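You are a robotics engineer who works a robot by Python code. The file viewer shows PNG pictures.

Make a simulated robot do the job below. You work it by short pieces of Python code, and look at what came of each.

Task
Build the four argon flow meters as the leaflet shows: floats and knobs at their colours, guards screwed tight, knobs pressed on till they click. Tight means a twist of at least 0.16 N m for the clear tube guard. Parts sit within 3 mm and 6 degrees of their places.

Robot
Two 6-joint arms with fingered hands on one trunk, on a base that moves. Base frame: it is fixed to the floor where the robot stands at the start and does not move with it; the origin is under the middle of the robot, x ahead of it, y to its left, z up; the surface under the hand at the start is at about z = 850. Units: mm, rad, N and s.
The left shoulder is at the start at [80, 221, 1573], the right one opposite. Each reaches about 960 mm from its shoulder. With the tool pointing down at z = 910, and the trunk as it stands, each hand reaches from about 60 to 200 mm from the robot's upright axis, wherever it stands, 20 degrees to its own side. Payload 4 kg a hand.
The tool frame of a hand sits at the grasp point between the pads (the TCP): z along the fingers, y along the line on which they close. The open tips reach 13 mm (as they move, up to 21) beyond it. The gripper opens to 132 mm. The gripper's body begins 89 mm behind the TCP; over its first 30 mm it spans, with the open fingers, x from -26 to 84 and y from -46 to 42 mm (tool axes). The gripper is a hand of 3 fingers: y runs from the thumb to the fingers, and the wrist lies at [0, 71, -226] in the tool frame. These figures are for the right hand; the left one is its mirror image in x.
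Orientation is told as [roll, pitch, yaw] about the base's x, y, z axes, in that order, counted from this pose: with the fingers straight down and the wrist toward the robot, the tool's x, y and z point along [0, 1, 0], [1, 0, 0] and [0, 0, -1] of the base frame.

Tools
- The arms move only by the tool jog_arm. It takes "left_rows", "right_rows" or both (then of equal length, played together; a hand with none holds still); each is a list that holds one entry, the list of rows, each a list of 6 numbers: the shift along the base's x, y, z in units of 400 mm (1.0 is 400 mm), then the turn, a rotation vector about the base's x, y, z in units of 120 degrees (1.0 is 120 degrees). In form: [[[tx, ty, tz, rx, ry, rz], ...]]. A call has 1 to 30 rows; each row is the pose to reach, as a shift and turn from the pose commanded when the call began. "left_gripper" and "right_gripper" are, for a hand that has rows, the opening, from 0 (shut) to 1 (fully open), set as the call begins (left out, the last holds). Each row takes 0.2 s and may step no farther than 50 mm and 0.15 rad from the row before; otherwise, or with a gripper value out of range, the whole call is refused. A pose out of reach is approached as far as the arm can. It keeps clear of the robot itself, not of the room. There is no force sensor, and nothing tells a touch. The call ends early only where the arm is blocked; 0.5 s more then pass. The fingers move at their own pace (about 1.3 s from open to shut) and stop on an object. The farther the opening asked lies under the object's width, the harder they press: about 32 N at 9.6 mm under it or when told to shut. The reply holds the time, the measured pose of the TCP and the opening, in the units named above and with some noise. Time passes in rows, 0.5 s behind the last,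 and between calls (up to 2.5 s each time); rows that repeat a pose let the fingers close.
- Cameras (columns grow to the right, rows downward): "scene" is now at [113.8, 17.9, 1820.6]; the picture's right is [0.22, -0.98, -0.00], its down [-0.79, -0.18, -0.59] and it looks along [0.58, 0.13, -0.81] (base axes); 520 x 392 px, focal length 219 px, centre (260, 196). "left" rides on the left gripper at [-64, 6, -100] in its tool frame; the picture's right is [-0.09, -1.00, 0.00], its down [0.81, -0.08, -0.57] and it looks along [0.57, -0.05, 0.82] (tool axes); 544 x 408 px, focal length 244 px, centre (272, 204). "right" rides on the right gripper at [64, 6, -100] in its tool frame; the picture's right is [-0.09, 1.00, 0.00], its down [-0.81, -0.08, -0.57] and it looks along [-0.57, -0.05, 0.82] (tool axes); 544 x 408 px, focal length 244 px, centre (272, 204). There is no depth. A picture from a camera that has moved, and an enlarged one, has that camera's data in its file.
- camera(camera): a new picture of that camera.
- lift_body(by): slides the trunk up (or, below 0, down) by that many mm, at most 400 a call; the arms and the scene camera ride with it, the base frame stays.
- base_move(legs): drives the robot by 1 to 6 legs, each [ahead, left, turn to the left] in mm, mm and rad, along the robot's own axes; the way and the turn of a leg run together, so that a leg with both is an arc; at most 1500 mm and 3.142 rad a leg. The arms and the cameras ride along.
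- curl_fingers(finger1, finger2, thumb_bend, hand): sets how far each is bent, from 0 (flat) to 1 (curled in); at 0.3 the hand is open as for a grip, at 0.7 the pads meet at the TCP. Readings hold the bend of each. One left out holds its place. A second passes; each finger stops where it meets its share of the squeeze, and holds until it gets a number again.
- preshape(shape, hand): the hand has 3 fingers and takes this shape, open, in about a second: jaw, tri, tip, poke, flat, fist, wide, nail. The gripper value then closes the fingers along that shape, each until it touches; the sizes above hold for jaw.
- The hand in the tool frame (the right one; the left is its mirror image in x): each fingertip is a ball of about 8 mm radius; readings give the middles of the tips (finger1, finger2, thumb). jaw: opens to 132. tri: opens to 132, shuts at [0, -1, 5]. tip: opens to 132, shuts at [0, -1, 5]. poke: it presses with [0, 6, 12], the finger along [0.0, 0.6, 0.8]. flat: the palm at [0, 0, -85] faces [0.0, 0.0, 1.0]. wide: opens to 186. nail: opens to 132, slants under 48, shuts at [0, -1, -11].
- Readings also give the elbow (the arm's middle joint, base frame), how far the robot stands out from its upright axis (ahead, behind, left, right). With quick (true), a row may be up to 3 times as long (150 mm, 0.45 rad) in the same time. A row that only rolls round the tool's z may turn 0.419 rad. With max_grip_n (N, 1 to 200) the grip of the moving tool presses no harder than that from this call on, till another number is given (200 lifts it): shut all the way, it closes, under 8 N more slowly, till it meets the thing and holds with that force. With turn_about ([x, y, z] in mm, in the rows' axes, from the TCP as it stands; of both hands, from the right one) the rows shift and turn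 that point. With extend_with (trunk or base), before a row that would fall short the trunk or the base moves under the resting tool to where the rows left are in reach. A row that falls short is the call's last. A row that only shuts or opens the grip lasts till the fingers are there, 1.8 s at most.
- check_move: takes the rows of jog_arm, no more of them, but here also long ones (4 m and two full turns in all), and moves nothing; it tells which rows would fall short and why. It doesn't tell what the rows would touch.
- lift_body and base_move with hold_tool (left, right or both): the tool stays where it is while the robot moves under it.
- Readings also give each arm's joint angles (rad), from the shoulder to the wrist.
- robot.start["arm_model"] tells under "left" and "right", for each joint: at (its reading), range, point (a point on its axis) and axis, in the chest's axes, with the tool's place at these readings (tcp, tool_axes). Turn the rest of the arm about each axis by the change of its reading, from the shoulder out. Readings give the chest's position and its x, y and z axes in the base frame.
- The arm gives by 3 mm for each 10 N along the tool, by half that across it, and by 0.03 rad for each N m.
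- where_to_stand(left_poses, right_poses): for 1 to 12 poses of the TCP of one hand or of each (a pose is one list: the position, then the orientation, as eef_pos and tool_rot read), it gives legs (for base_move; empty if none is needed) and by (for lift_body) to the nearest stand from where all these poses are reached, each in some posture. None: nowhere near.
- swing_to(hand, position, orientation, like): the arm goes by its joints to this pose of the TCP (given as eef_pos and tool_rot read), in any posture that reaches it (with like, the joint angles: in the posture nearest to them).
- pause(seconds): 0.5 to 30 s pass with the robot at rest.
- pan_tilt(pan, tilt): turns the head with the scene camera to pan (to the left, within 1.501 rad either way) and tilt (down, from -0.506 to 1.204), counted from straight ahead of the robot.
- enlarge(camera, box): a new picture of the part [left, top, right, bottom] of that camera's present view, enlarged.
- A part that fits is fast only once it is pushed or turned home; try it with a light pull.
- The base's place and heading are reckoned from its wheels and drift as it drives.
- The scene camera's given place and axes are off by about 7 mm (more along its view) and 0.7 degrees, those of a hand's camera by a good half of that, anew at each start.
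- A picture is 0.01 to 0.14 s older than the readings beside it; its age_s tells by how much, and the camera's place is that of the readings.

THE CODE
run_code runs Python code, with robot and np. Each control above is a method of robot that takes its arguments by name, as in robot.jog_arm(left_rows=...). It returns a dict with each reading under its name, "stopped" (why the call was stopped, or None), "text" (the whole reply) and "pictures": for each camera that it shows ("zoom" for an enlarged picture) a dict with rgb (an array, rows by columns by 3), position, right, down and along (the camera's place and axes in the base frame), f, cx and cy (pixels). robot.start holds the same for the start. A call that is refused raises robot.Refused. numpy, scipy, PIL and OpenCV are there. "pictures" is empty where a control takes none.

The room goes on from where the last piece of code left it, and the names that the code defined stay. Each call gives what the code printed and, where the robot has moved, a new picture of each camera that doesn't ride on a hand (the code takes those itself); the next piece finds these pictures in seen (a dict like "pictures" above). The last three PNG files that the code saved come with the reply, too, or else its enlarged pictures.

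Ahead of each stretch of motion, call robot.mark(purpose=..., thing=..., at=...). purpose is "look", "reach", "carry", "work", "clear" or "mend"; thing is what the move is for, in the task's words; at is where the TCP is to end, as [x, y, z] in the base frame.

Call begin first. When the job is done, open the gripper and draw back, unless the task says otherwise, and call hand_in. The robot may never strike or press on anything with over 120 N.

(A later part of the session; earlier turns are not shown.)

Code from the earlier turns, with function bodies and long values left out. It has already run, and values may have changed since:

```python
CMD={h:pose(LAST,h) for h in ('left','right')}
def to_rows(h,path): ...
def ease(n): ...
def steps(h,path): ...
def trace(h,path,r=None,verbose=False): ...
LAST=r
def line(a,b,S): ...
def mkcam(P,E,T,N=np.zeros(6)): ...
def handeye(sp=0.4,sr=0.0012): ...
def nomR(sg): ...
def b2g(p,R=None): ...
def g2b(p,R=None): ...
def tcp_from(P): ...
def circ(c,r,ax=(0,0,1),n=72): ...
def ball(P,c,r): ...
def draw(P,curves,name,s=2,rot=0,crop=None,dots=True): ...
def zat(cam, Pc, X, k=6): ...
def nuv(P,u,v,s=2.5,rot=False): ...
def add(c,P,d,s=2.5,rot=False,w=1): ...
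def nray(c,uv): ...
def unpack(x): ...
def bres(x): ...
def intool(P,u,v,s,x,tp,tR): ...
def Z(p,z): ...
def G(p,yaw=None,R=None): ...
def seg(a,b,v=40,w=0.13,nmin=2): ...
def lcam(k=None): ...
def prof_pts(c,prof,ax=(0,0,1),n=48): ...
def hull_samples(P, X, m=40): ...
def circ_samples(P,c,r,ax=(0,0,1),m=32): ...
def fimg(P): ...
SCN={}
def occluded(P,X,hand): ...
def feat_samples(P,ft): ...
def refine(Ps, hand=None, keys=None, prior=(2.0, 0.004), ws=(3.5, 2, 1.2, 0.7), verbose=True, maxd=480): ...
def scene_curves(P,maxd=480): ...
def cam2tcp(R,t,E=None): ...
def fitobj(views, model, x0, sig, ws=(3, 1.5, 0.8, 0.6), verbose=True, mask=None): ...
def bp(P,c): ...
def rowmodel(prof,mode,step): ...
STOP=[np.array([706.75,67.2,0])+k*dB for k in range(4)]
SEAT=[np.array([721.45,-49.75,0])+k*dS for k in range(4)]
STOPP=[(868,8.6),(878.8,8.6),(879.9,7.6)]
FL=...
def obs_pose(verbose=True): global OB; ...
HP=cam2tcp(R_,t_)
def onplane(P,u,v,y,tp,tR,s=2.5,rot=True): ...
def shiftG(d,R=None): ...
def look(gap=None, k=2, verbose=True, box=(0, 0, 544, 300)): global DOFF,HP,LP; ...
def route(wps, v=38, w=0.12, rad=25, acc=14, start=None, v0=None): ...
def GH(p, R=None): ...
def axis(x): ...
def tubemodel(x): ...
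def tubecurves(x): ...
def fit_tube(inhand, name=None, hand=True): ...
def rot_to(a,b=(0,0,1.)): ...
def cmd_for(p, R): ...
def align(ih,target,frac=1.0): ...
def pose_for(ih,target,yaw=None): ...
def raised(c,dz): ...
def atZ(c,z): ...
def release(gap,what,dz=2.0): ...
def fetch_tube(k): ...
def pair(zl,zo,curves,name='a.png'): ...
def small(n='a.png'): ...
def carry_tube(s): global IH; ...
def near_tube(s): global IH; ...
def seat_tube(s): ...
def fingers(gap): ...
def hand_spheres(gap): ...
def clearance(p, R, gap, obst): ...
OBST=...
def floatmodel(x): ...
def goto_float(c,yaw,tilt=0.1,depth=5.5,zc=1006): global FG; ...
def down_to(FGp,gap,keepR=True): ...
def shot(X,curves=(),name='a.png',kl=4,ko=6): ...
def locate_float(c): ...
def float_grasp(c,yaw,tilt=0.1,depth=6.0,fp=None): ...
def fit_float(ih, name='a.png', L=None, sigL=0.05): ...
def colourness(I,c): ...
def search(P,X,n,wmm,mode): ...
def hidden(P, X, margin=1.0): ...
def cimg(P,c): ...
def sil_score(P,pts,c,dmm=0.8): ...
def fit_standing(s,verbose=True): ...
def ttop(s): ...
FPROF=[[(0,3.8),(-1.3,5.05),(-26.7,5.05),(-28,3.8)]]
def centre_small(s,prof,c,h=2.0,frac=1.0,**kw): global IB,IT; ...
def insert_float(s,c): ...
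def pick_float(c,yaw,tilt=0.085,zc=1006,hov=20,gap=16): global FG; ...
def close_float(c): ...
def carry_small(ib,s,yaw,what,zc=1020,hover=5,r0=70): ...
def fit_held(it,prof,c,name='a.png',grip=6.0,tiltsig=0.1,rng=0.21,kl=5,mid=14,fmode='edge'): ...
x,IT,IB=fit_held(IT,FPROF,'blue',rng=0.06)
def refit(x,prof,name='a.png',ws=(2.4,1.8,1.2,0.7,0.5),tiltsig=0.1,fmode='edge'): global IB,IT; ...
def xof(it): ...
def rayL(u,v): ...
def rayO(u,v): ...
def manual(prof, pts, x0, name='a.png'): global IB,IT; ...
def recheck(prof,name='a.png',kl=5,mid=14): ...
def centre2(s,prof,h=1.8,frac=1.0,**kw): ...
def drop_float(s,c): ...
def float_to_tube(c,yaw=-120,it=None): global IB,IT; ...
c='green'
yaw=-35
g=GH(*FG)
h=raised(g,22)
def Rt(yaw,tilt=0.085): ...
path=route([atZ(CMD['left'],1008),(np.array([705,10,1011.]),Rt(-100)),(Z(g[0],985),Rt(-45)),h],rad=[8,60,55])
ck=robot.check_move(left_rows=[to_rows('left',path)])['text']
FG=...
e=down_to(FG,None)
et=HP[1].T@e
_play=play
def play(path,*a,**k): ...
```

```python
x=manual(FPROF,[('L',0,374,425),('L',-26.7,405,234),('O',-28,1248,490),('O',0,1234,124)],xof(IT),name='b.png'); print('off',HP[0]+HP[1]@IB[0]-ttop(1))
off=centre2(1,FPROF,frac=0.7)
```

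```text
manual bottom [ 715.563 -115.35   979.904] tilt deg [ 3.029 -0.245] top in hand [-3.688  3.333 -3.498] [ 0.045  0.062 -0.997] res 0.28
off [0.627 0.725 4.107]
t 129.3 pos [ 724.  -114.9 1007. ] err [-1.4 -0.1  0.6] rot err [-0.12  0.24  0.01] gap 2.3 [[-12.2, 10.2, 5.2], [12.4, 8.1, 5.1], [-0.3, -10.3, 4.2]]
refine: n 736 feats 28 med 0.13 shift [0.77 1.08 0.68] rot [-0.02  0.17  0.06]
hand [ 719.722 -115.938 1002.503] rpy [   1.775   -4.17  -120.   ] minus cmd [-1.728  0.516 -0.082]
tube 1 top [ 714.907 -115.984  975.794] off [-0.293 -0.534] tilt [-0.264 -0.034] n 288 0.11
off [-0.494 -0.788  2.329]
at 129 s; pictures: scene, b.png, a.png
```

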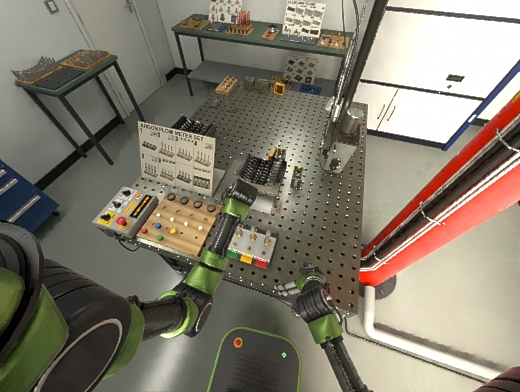

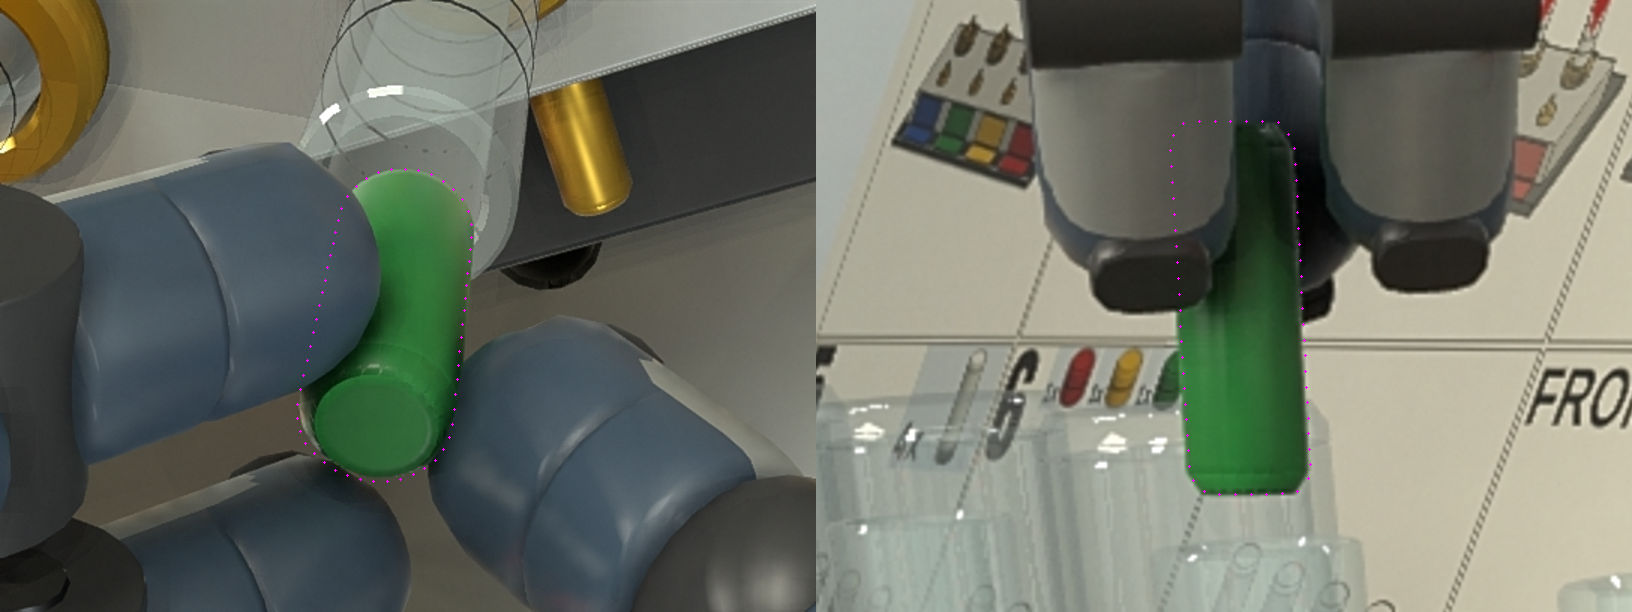

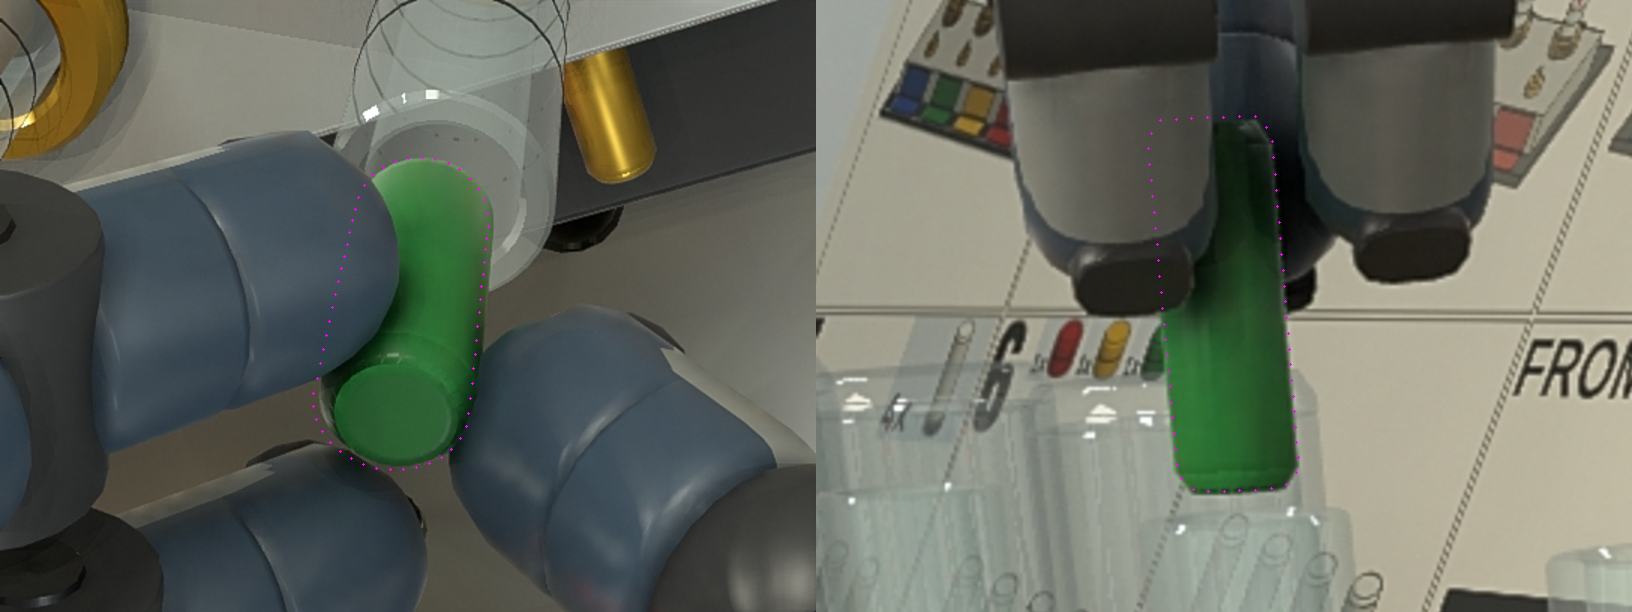

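```python
drop_float(1,'green')
```

```text
t 130.6 pos [ 724.7 -112.7  996. ] err [-1.2  1.3  0.9] rot err [-0.12  0.24  0.13] gap 2.6 [[-12.1, 10.6, 6.1], [12.4, 8.1, 5.1], [-0.3, -10.3, 4.2]]
tube 1 top [ 714.875 -115.966  975.792] off [-0.325 -0.516] tilt [-0.271  0.022] n 282 0.12
tube moved 0.04
at 132 s; pictures: scene, b.png, c.png
```

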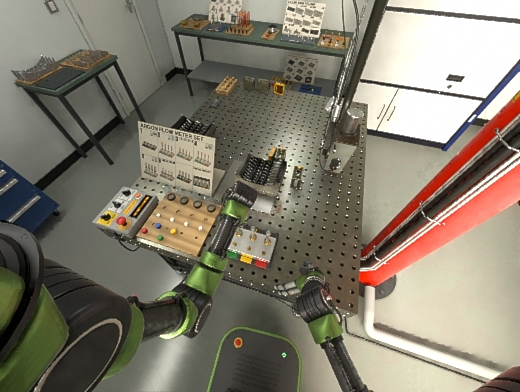

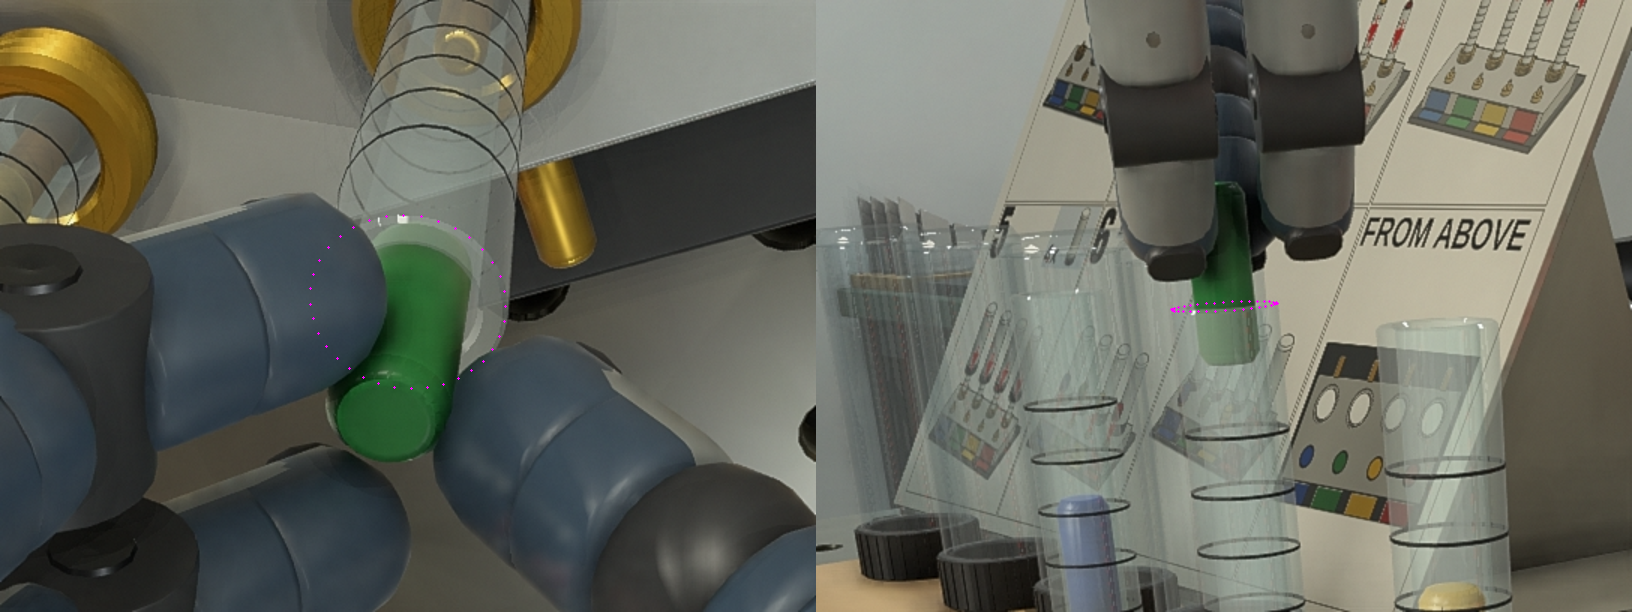

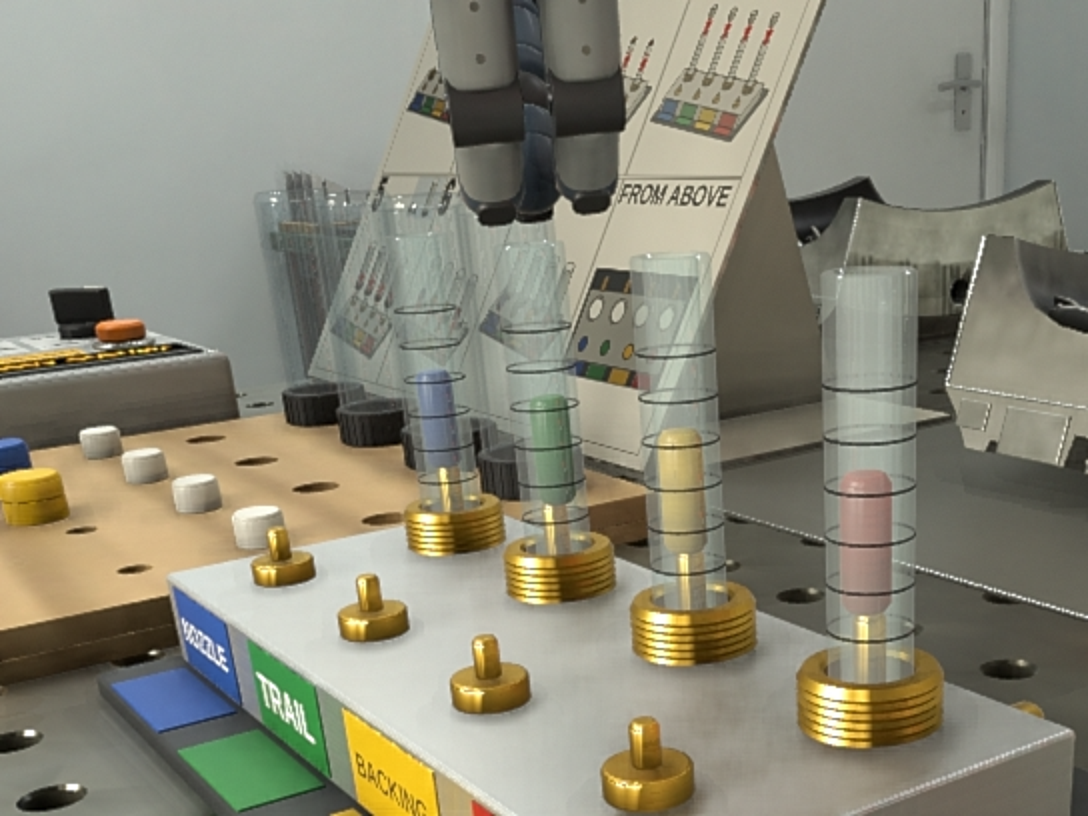

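```python
OBST.pop('fgreen',None)
SPOS=np.array([-0.7,3.0,3.0]); STILT=0.085
def stop_grasp(k,yaw=-120,z=875.2):
    return pose_for((SPOS,np.array([0,STILT,-1.0])/np.hypot(1,STILT)),Z(STOP[k],z),np.radians(yaw))
def locate_stop(k):
    zl=zat('left',LP,Z(STOP[k],876),4)
    x=fitobj([(zl,(*HP,LAST['left_finger_gap']))],lambda x:[('hull',prof_pts([x[0],x[1],0],[(h,r+x[2]) for h,r in STOPP]),'white')],[*STOP[k][:2],0],[1.5,1.5,.1],ws=(1.5,1,.6))
    print('stopper off',x[:2]-STOP[k][:2]); STOP[k]=Z(x,0)
def pick_stop(k,yaw=-120,zc=1008,hov=18,grip=27):
    global FG
    FG=stop_grasp(k,yaw); g=GH(*FG); h=raised(g,hov)
    path=route([atZ(CMD['left'],zc),atZ(g,zc-6),h],rad=[10,60]); print(len(path),trace('left',path))
    robot.mark(purpose='reach',thing='white stopper',at=g[0].tolist())
    play(path,grip=grip); look(); locate_stop(k); FG=stop_grasp(k,yaw); print('hover error',HP[0]-FG[0]-[0,0,hov])
    SCN.pop('stop%d'%k,None)
    e=down_to(FG,None); et=HP[1].T@e
    shot(Z(STOP[k],876),[circ(Z(STOP[k],879.9),7.6)],name='a.png')
    return et
DOFF=np.array([-2.0,-0.4,0.0])
et=pick_stop(0)
```

```text
11 (np.float64(0.39), array([ 0.257,  0.148,  1.436, -0.463, -1.17 , -2.255]))
t 135.3 pos [711.7  72.2 900. ] err [-2.6  0.5  0.2] rot err [-0.03  0.08  0.21] gap 25.6 [[-11.7, 21.2, 6.0], [11.5, 22.1, 5.9], [0.6, -23.1, 4.0]]
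refine: n 247 feats 10 med 0.13 shift [ 0.22 -0.49  0.08] rot [0.16 0.22 0.07]
hand [708.573  69.751 895.767] rpy [  -0.35    -4.899 -119.846] minus cmd [-2.405 -0.307 -0.169]
fit [706.86  67.21   0.15] sd [0.11 0.11 0.06] n 36 med 0.11
stopper off [0.113 0.011]
hover error [-0.518  0.082 -0.169]
t 136.4 pos [713.5  71.4 885.2] err [-1.3 -0.2  3.3] rot err [0.15 0.18 0.2 ] gap 25.8 [[-11.7, 21.2, 6.0], [11.5, 22.1, 5.9], [-0.7, -22.0, 4.5]]
refine: n 160 feats 7 med 0.12 shift [ 0.3  -0.31  0.99] rot [ 0.05  0.16 -0.01]
hand [709.446  69.291 880.162] rpy [  -0.212   -4.809 -119.865] minus cmd [-2.05  -0.686  2.058]
grasp error [ 0.355 -0.379  2.227] tool [ 0.489  0.338 -2.208]
at 136 s; pictures: scene, a.png
```

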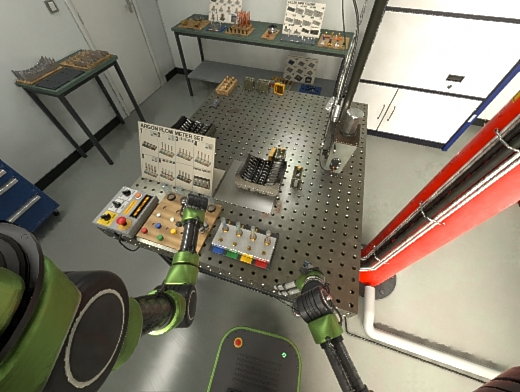

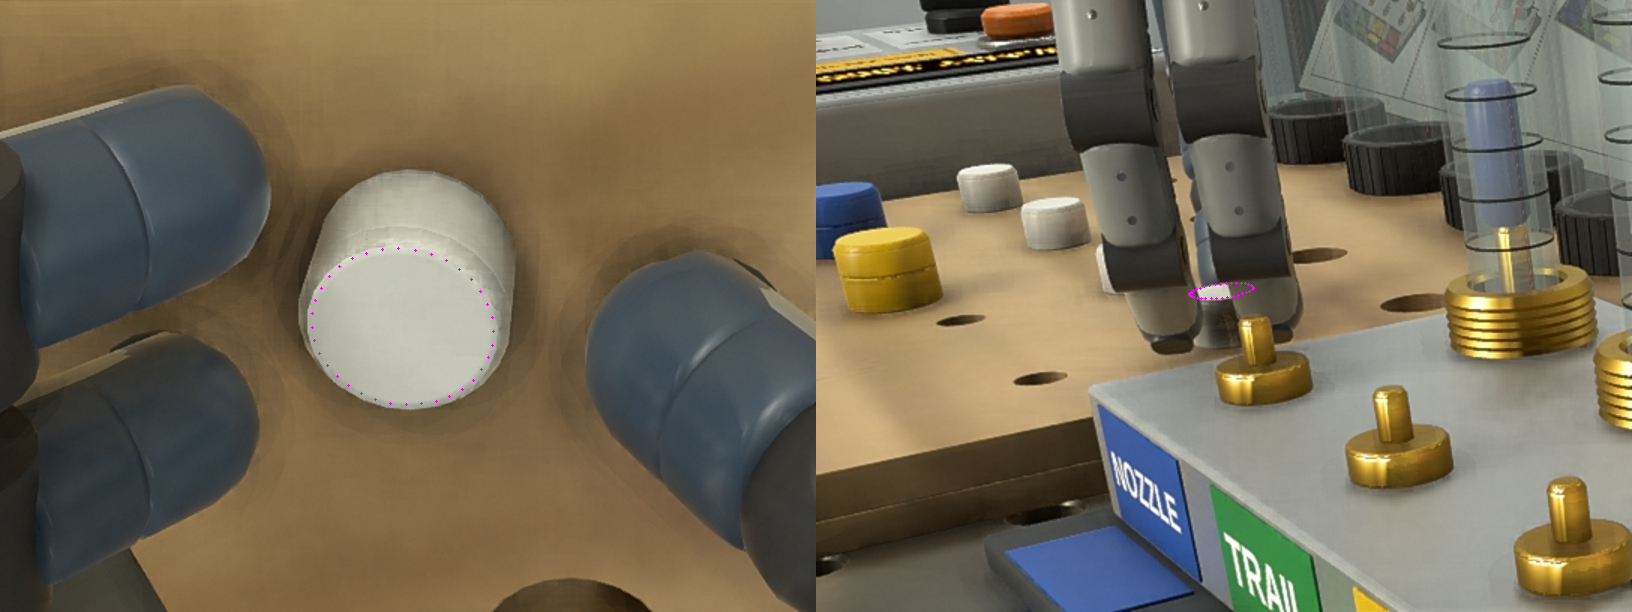

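```python
robot.mark(purpose='reach',thing='white stopper (close on it)',at=raised(CMD['left'],1.7)[0].tolist())
play([raised(CMD['left'],1.7)],show=False)
play([CMD['left']],grip=0,force=9); look(); shot(Z(STOP[0],876),[circ(Z(STOP[0],879.9),7.6)],name='a.png')
```

```text
t 138.2 pos [712.4  69.9 883.5] err [-2.4 -1.7 -0.1] rot err [-0.19  0.04  0.22] gap 10.4 [[-12.2, 9.7, 5.2], [11.2, 12.4, 5.4], [0.1, -14.2, 3.5]]
refine: n 164 feats 8 med 0.12 shift [ 0.07  0.17 -0.05] rot [ 0.08  0.19 -0.01]
hand [708.334  69.057 879.367] rpy [  -0.272   -4.985 -119.916] minus cmd [-3.161 -0.92  -0.437]
at 138 s; pictures: scene, a.png
```

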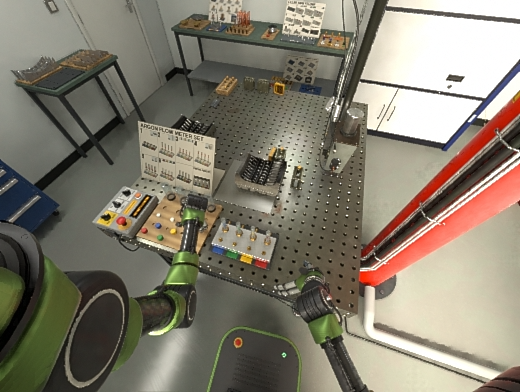

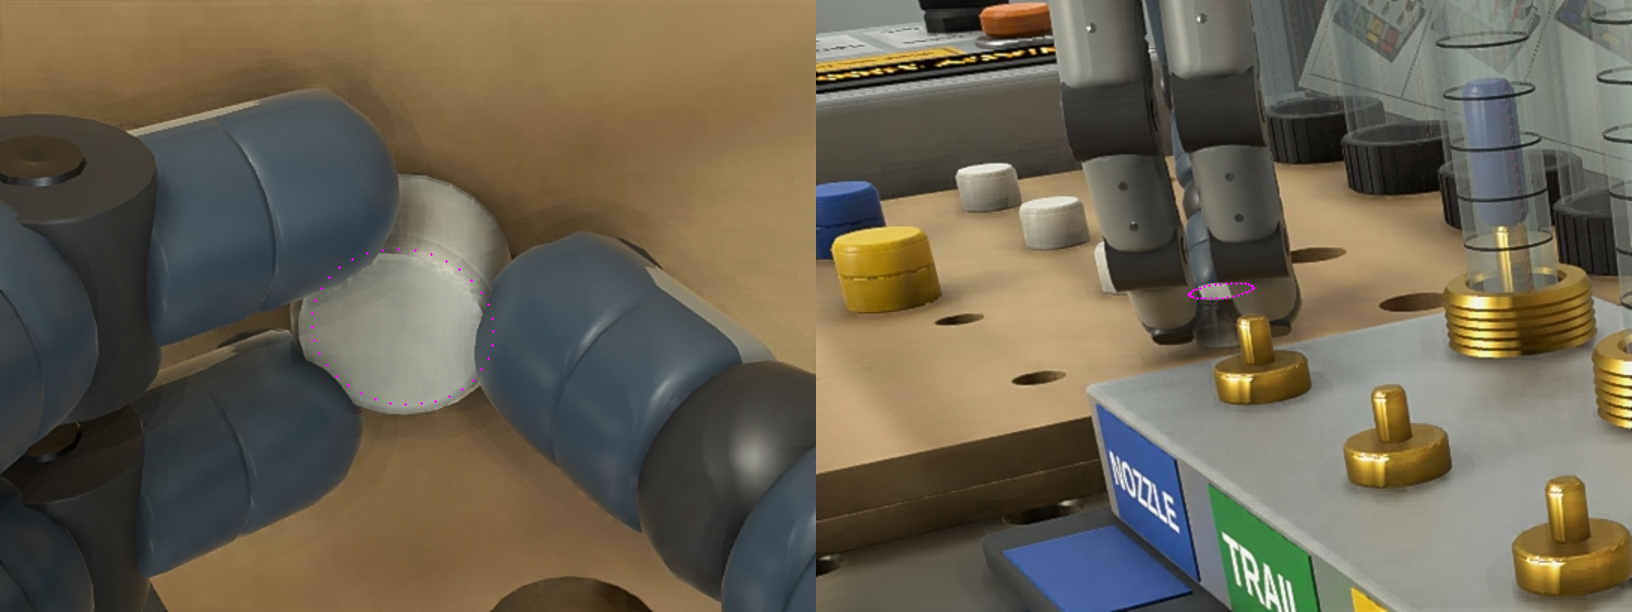

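```python
robot.mark(purpose='carry',thing='white stopper to the red tube',at=g2b(Z(SEAT[3],988)).tolist())
play([raised(CMD['left'],d) for d in (2.5,8,16,22,25)]); look(); obs_pose(False)
SPROF=[[(0,7.6),(-1.1,8.7),(-12,8.7)],[(-12,5.9),(-19,5.9),(-20,4.9)]]
IT=(np.array([-0.5,3.6,-0.6]),np.array([0,0.085,-0.996])); recheck(SPROF,mid=10)
```

```text
t 139.8 pos [713.7  72.2 909.4] err [-1.1  0.6  0.8] rot err [-0.03  0.08  0.1 ] gap 0.0 [[-11.9, 2.9, 5.4], [11.3, 4.4, 3.8], [-0.5, -5.8, 2.8]]
refine: n 240 feats 11 med 0.14 shift [ 0.47 -0.31 -0.26] rot [-0.01  0.12  0.01]
hand [709.468  69.18  904.342] rpy [  -0.194   -4.97  -119.924] minus cmd [-2.027 -0.798 -0.462]
at 140 s; pictures: scene, a.png
```

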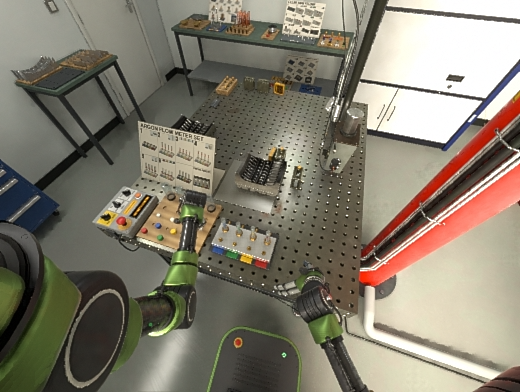

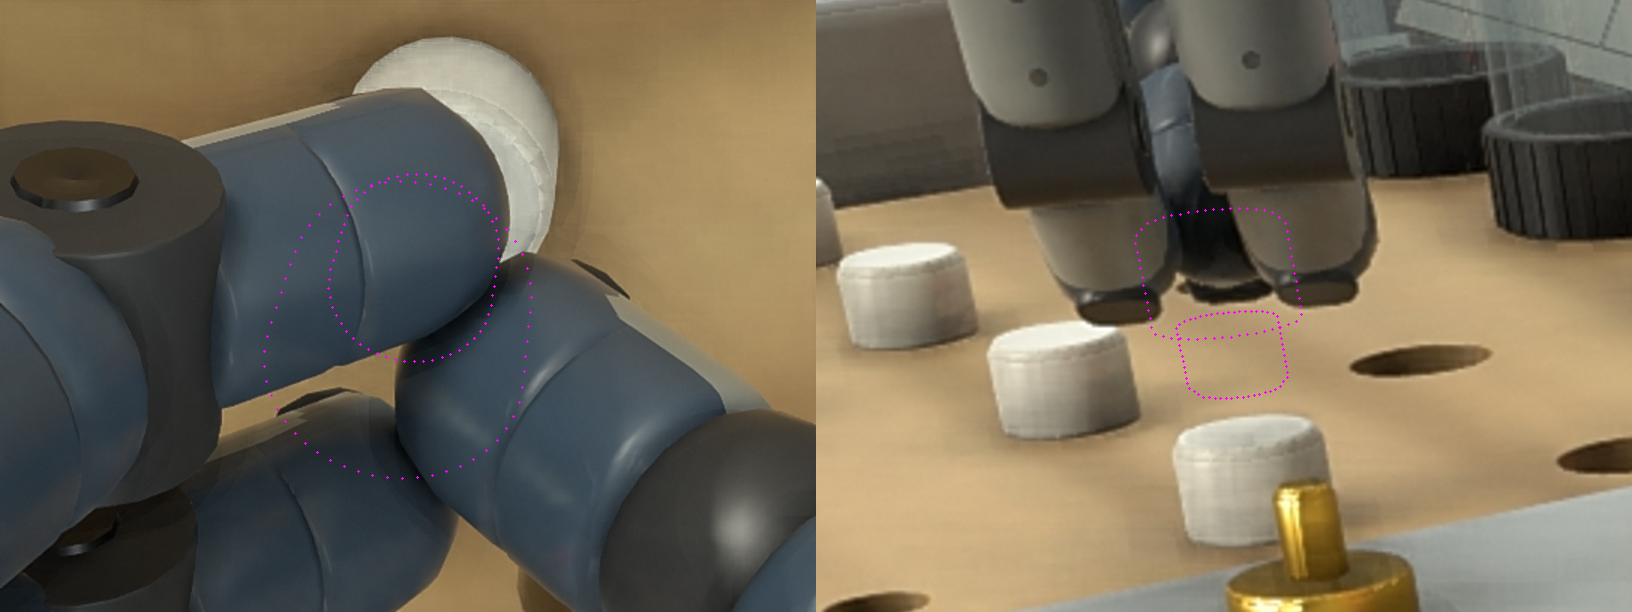

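```python
SPOS=np.array([-0.7,2.6,3.0]); STILT=0.01
locate=True
FG=stop_grasp(0,z=874.9)
robot.mark(purpose='mend',thing='white stopper: grip anew, lower down',at=GH(*FG)[0].tolist())
a=cmd_for(FG[0]+[0,0,20],FG[1]); play(line(CMD['left'],a,[0.5,1.0]),grip=25); look(); locate_stop(0); FG=stop_grasp(0,z=874.9)
e=down_to(FG,None); zl,zo=shot(Z(STOP[0],876),[circ(Z(STOP[0],879.9),7.6)],name='a.png')
draw(zo,[],None,5,180).crop((960,670,1760,1370)).save('b.png')
```

```text
t 140.8 pos [712.9  71.  903.5] err [-1.2 -0.6  1.3] rot err [-0.21  0.21 -0.28] gap 24.9 [[-12.2, 19.7, 5.0], [12.2, 19.6, 5.1], [0.5, -22.0, 4.0]]
refine: n 234 feats 10 med 0.13 shift [1.19 0.06 0.55] rot [-0.04  0.18 -0.13]
hand [709.172  69.317 898.468] rpy [   0.006   -0.682 -120.363] minus cmd [-1.639 -0.619  0.132]
fit [707.24  67.16   0.09] sd [0.13 0.11 0.07] n 32 med 0.08
stopper off [ 0.378 -0.048]
t 142.0 pos [711.6  71.7 882.9] err [-2.5  0.3  1.3] rot err [-0.19  0.13 -0.34] gap 24.9 [[-12.2, 19.7, 5.0], [12.2, 19.6, 5.1], [0.5, -22.0, 4.0]]
refine: n 155 feats 6 med 0.13 shift [0.91 0.05 0.69] rot [-0.01  0.18 -0.1 ]
hand [708.836  69.08  878.392] rpy [  -0.003   -0.717 -120.379] minus cmd [-1.966 -0.629  0.651]
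grasp error [-0.326 -0.01   0.519] tool [-0.277  0.18  -0.516]
at 142 s; pictures: scene, a.png, b.png
```

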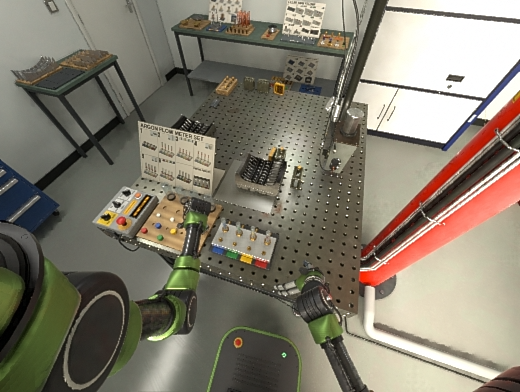

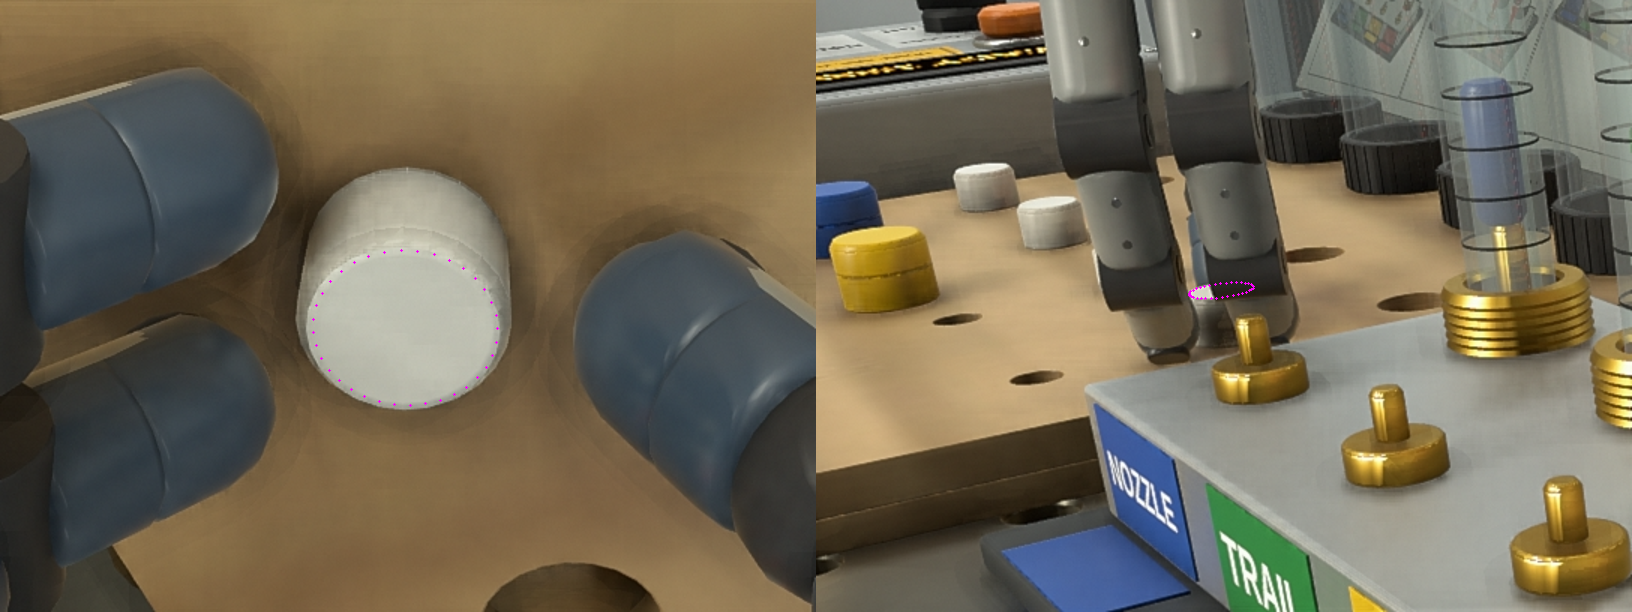

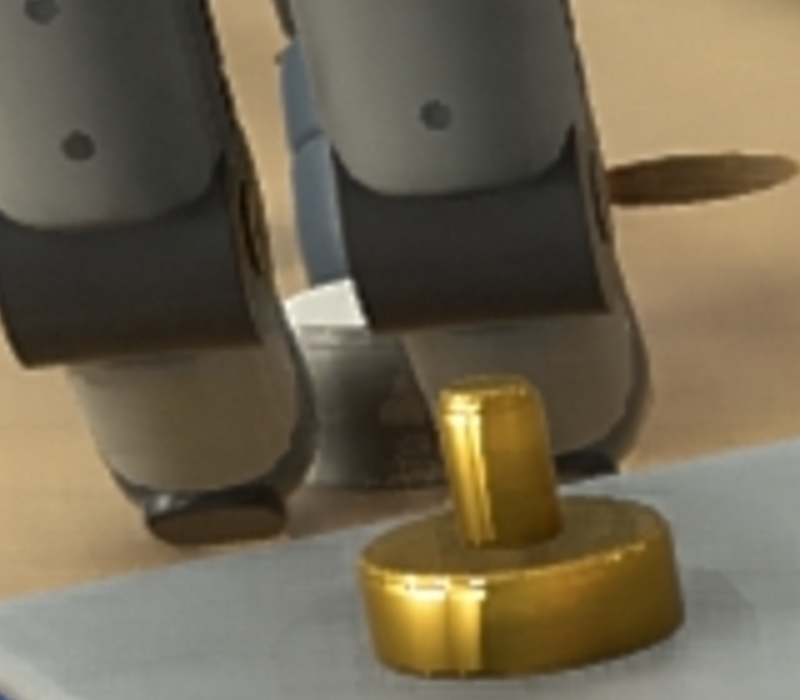

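```python
play([raised(CMD['left'],-0.8)],show=False); play([CMD['left']],grip=0,force=6); look(); zl1_,zo1_=shot(Z(STOP[0],876),[],name='a.png'); HP1=HP
robot.mark(purpose='carry',thing='white stopper to the red tube',at=g2b(Z(SEAT[3],988)).tolist())
play([raised(CMD['left'],d) for d in (1.2,2.8,4.6,6.3)]); look(); zl2_,zo2_=shot(HP[0]+HP[1]@(HP1[1].T@(Z(STOP[0],876)-HP1[0])),[],name='b.png')
```

```text
t 144.2 pos [713.   71.9 882.2] err [-1.1  0.5  1.4] rot err [ 0.09  0.03 -0.05] gap 10.2 [[-12.9, 13.2, 5.0], [11.9, 12.2, 5.2], [0.4, -12.6, 5.0]]
refine: n 152 feats 6 med 0.11 shift [0.7  0.65 0.67] rot [ 0.09  0.11 -0.01]
hand [709.041  69.994 878.071] rpy [   0.009   -0.357 -120.112] minus cmd [-1.761  0.285  1.129]
t 145.4 pos [713.   71.3 887.5] err [-1.1 -0.1  0.4] rot err [-0.08  0.2   0.06] gap 10.1 [[-12.9, 13.2, 5.0], [11.9, 12.2, 5.2], [0.4, -12.6, 5.0]]
refine: n 173 feats 7 med 0.12 shift [ 0.87  0.23 -0.1 ] rot [0.1  0.14 0.03]
hand [708.572  69.769 883.466] rpy [  -0.048   -0.515 -120.037] minus cmd [-2.229  0.06   0.224]
at 145 s; pictures: scene, a.png, b.png
```

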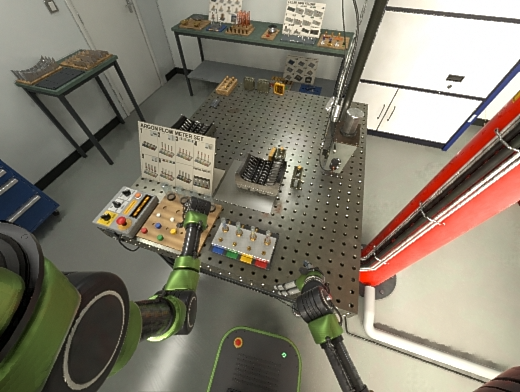

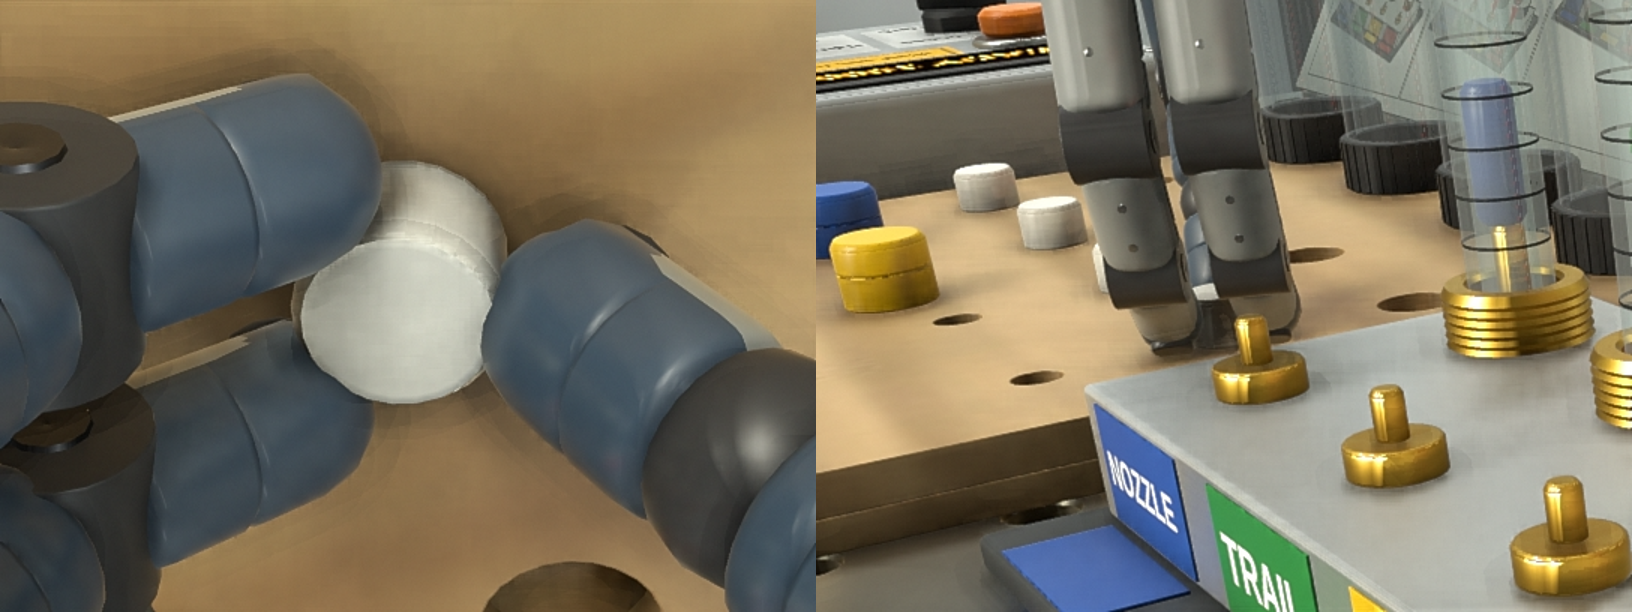

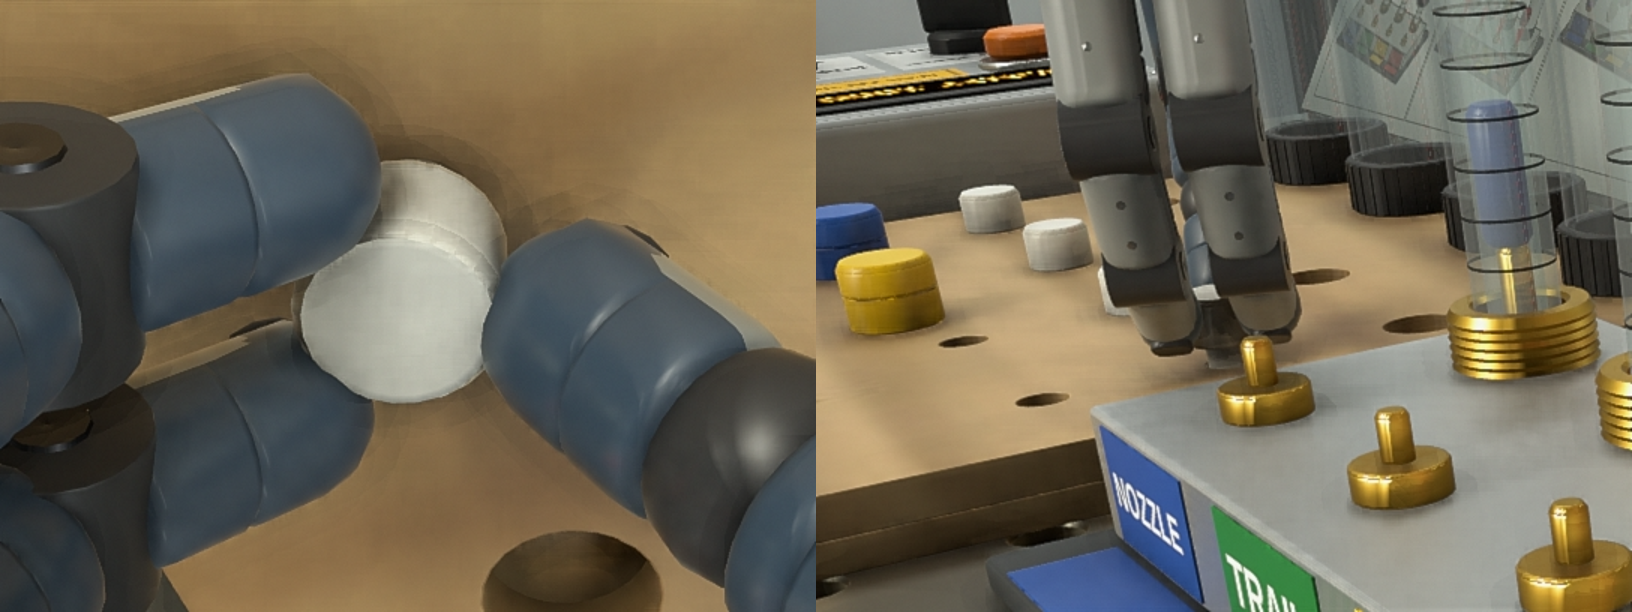

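```python
play([raised(CMD['left'],d) for d in (3,9,17,23,26)]); look(); obs_pose(False)
IT=(HP1[1].T@(Z(STOP[0],879.9)-HP1[0]),np.array([0,0.03,-1.])); print(IT); recheck(SPROF,mid=10)
```

```text
t 146.8 pos [712.9  71.4 912.9] err [-1.2  0.  -0.2] rot err [-0.08  0.2   0.06] gap 10.1 [[-12.9, 13.2, 5.0], [11.9, 12.2, 5.2], [0.4, -12.6, 5.0]]
refine: n 269 feats 11 med 0.13 shift [ 0.6  -0.17 -0.  ] rot [0.09 0.14 0.  ]
hand [708.736  69.102 908.88 ] rpy [   0.01    -0.5   -120.073] minus cmd [-2.066 -0.608 -0.361]
(array([-0.136,  3.364, -1.808]), array([ 0.  ,  0.03, -1.  ]))
at 147 s; pictures: scene, a.png
```

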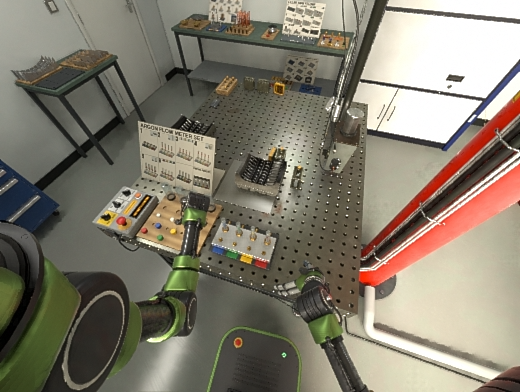

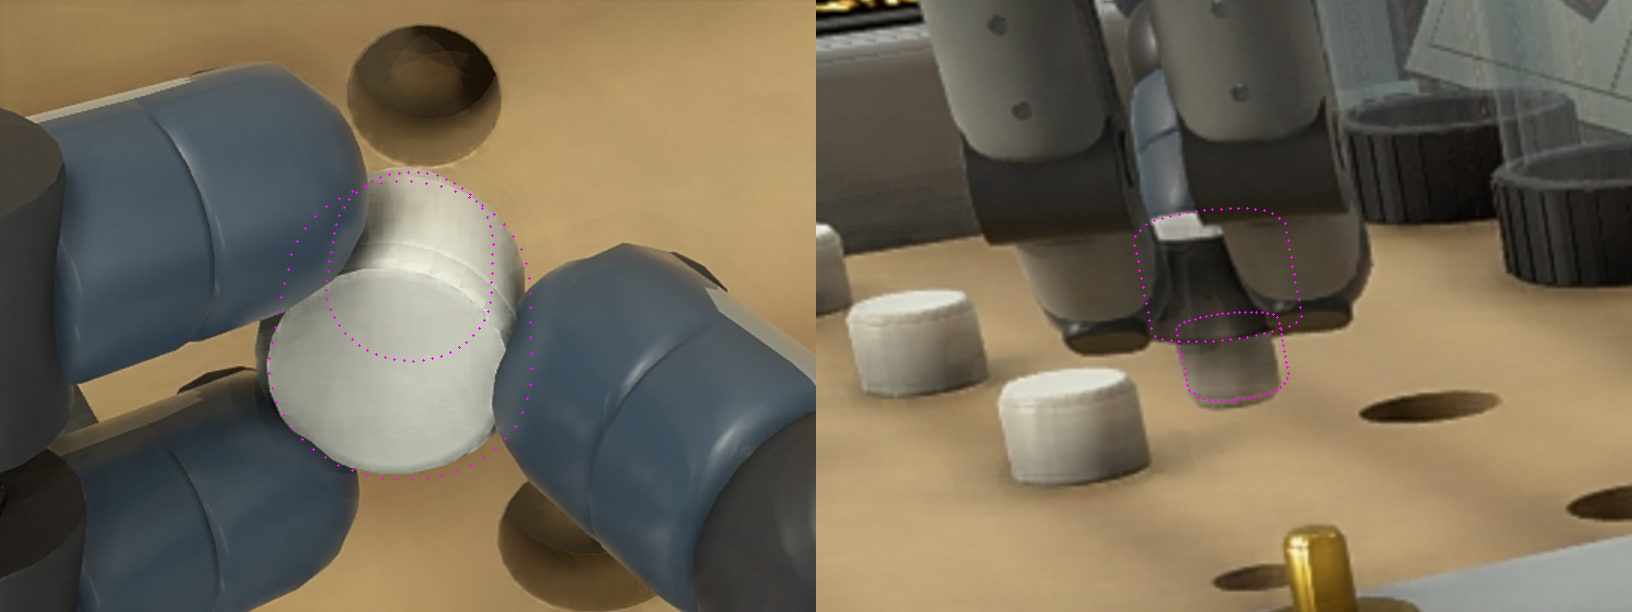

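```python
SPROF=[[(0,7.7),(-1.0,8.7),(-12,8.7)],[(-12,5.5),(-20,5.5),(-21,4.6)]]
def fit_stop(it,name='a.png',ws=(1.6,1.1,0.7,0.5)):
    global IT,IB
    IT=it; recheck(SPROF,name,mid=10); zl,zo=fit_held.z; x0=xof(it)
    model=lambda x:[('hull',prof_pts(x[:3],SPROF[0],axis(x),n=48),'edge'),('hull',prof_pts(x[:3],SPROF[1],axis(x),n=48),'edge'),('circ',(x[:3],7.7,axis(x)),'edge')]
    def mk(P,X,n,k):
        ok=~hidden(P,X,0.5); h=(X-x0[:3])@axis(x0)
        if k==1: ok&=(h<-14)&(P is zo)
        if k==2: ok&=(P is zl)&((X-x0[:3])@(HP[1][:,0])<-1)
        if k==0 and P is zo: ok&=(h>-0.9)|(h<-11.5)&(np.abs((X-x0[:3])@zo['right'])>6.3)
        return ok
    x=fitobj([(zl,None),(zo,None)],model,x0,[1.5,1.5,1.5,.06,.06],ws=ws,mask=mk)
    IT=(HP[1].T@(x[:3]-HP[0]),HP[1].T@axis(x)); IB=(IT[0]-21*IT[1],IT[1]); recheck(SPROF,name,mid=10)
    print('bottom',HP[0]+HP[1]@IB[0],'tilt',np.degrees(x[3:5]),'top in hand',IT[0],IT[1]); return x
x=fit_stop(IT,'b.png'); OBST.pop('stop0')
DOFF=np.array([-2.0,-0.2,0.0])
carry_small(IB,3,-122,'white stopper to the red tube',zc=1014,hover=5)
top=fit_standing(3); x=fit_stop(IT); print('off',HP[0]+HP[1]@IB[0]-top)
```

```text
fit [705.74  65.96 910.76  -0.04  -0.03] sd [0.13 0.14 0.11 0.01 0.02] n 59 med 0.09
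bottom [706.619  66.571 889.788] tilt [-2.41  -1.657] top in hand [-1.023  4.234 -1.844] [-0.022  0.055 -0.998]
15 (np.float64(0.23), array([-0.468,  0.249,  1.599, -0.655, -1.76 , -1.822])) (np.float64(35.019602553512705), 0.008954157260912865)
lowest near tubes 980.9
t 150.4 pos [ 709.8 -244.4 1004. ] err [-2.4 -2.1  0.4] rot err [ 0.12  0.01 -0.11] gap 9.7 [[-12.9, 13.2, 5.0], [11.3, 13.6, 5.3], [0.4, -12.6, 5.0]]
refine: n 951 feats 39 med 0.15 shift [ 0.62 -0.34  0.24] rot [ 0.08  0.01 -0.06]
hand [ 705.918 -245.436 1000.115] rpy [  -1.238   -3.066 -122.104] minus cmd [-1.904 -1.494  0.303]
tube 3 top [ 702.78  -247.105  975.922] off [ 0.08  -0.255] tilt [-0.361 -0.152] n 273 0.12
fit [ 703.17 -248.31 1002.13    0.03   -0.  ] sd [0.14 0.15 0.11 0.01 0.02] n 55 med 0.12
bottom [ 702.44  -248.282  981.141] tilt [ 1.996 -0.081] top in hand [-0.837  3.998 -1.784] [ 0.009  0.036 -0.999]
off [-0.34  -1.177  5.219]
at 150 s; pictures: scene, b.png, a.png
```

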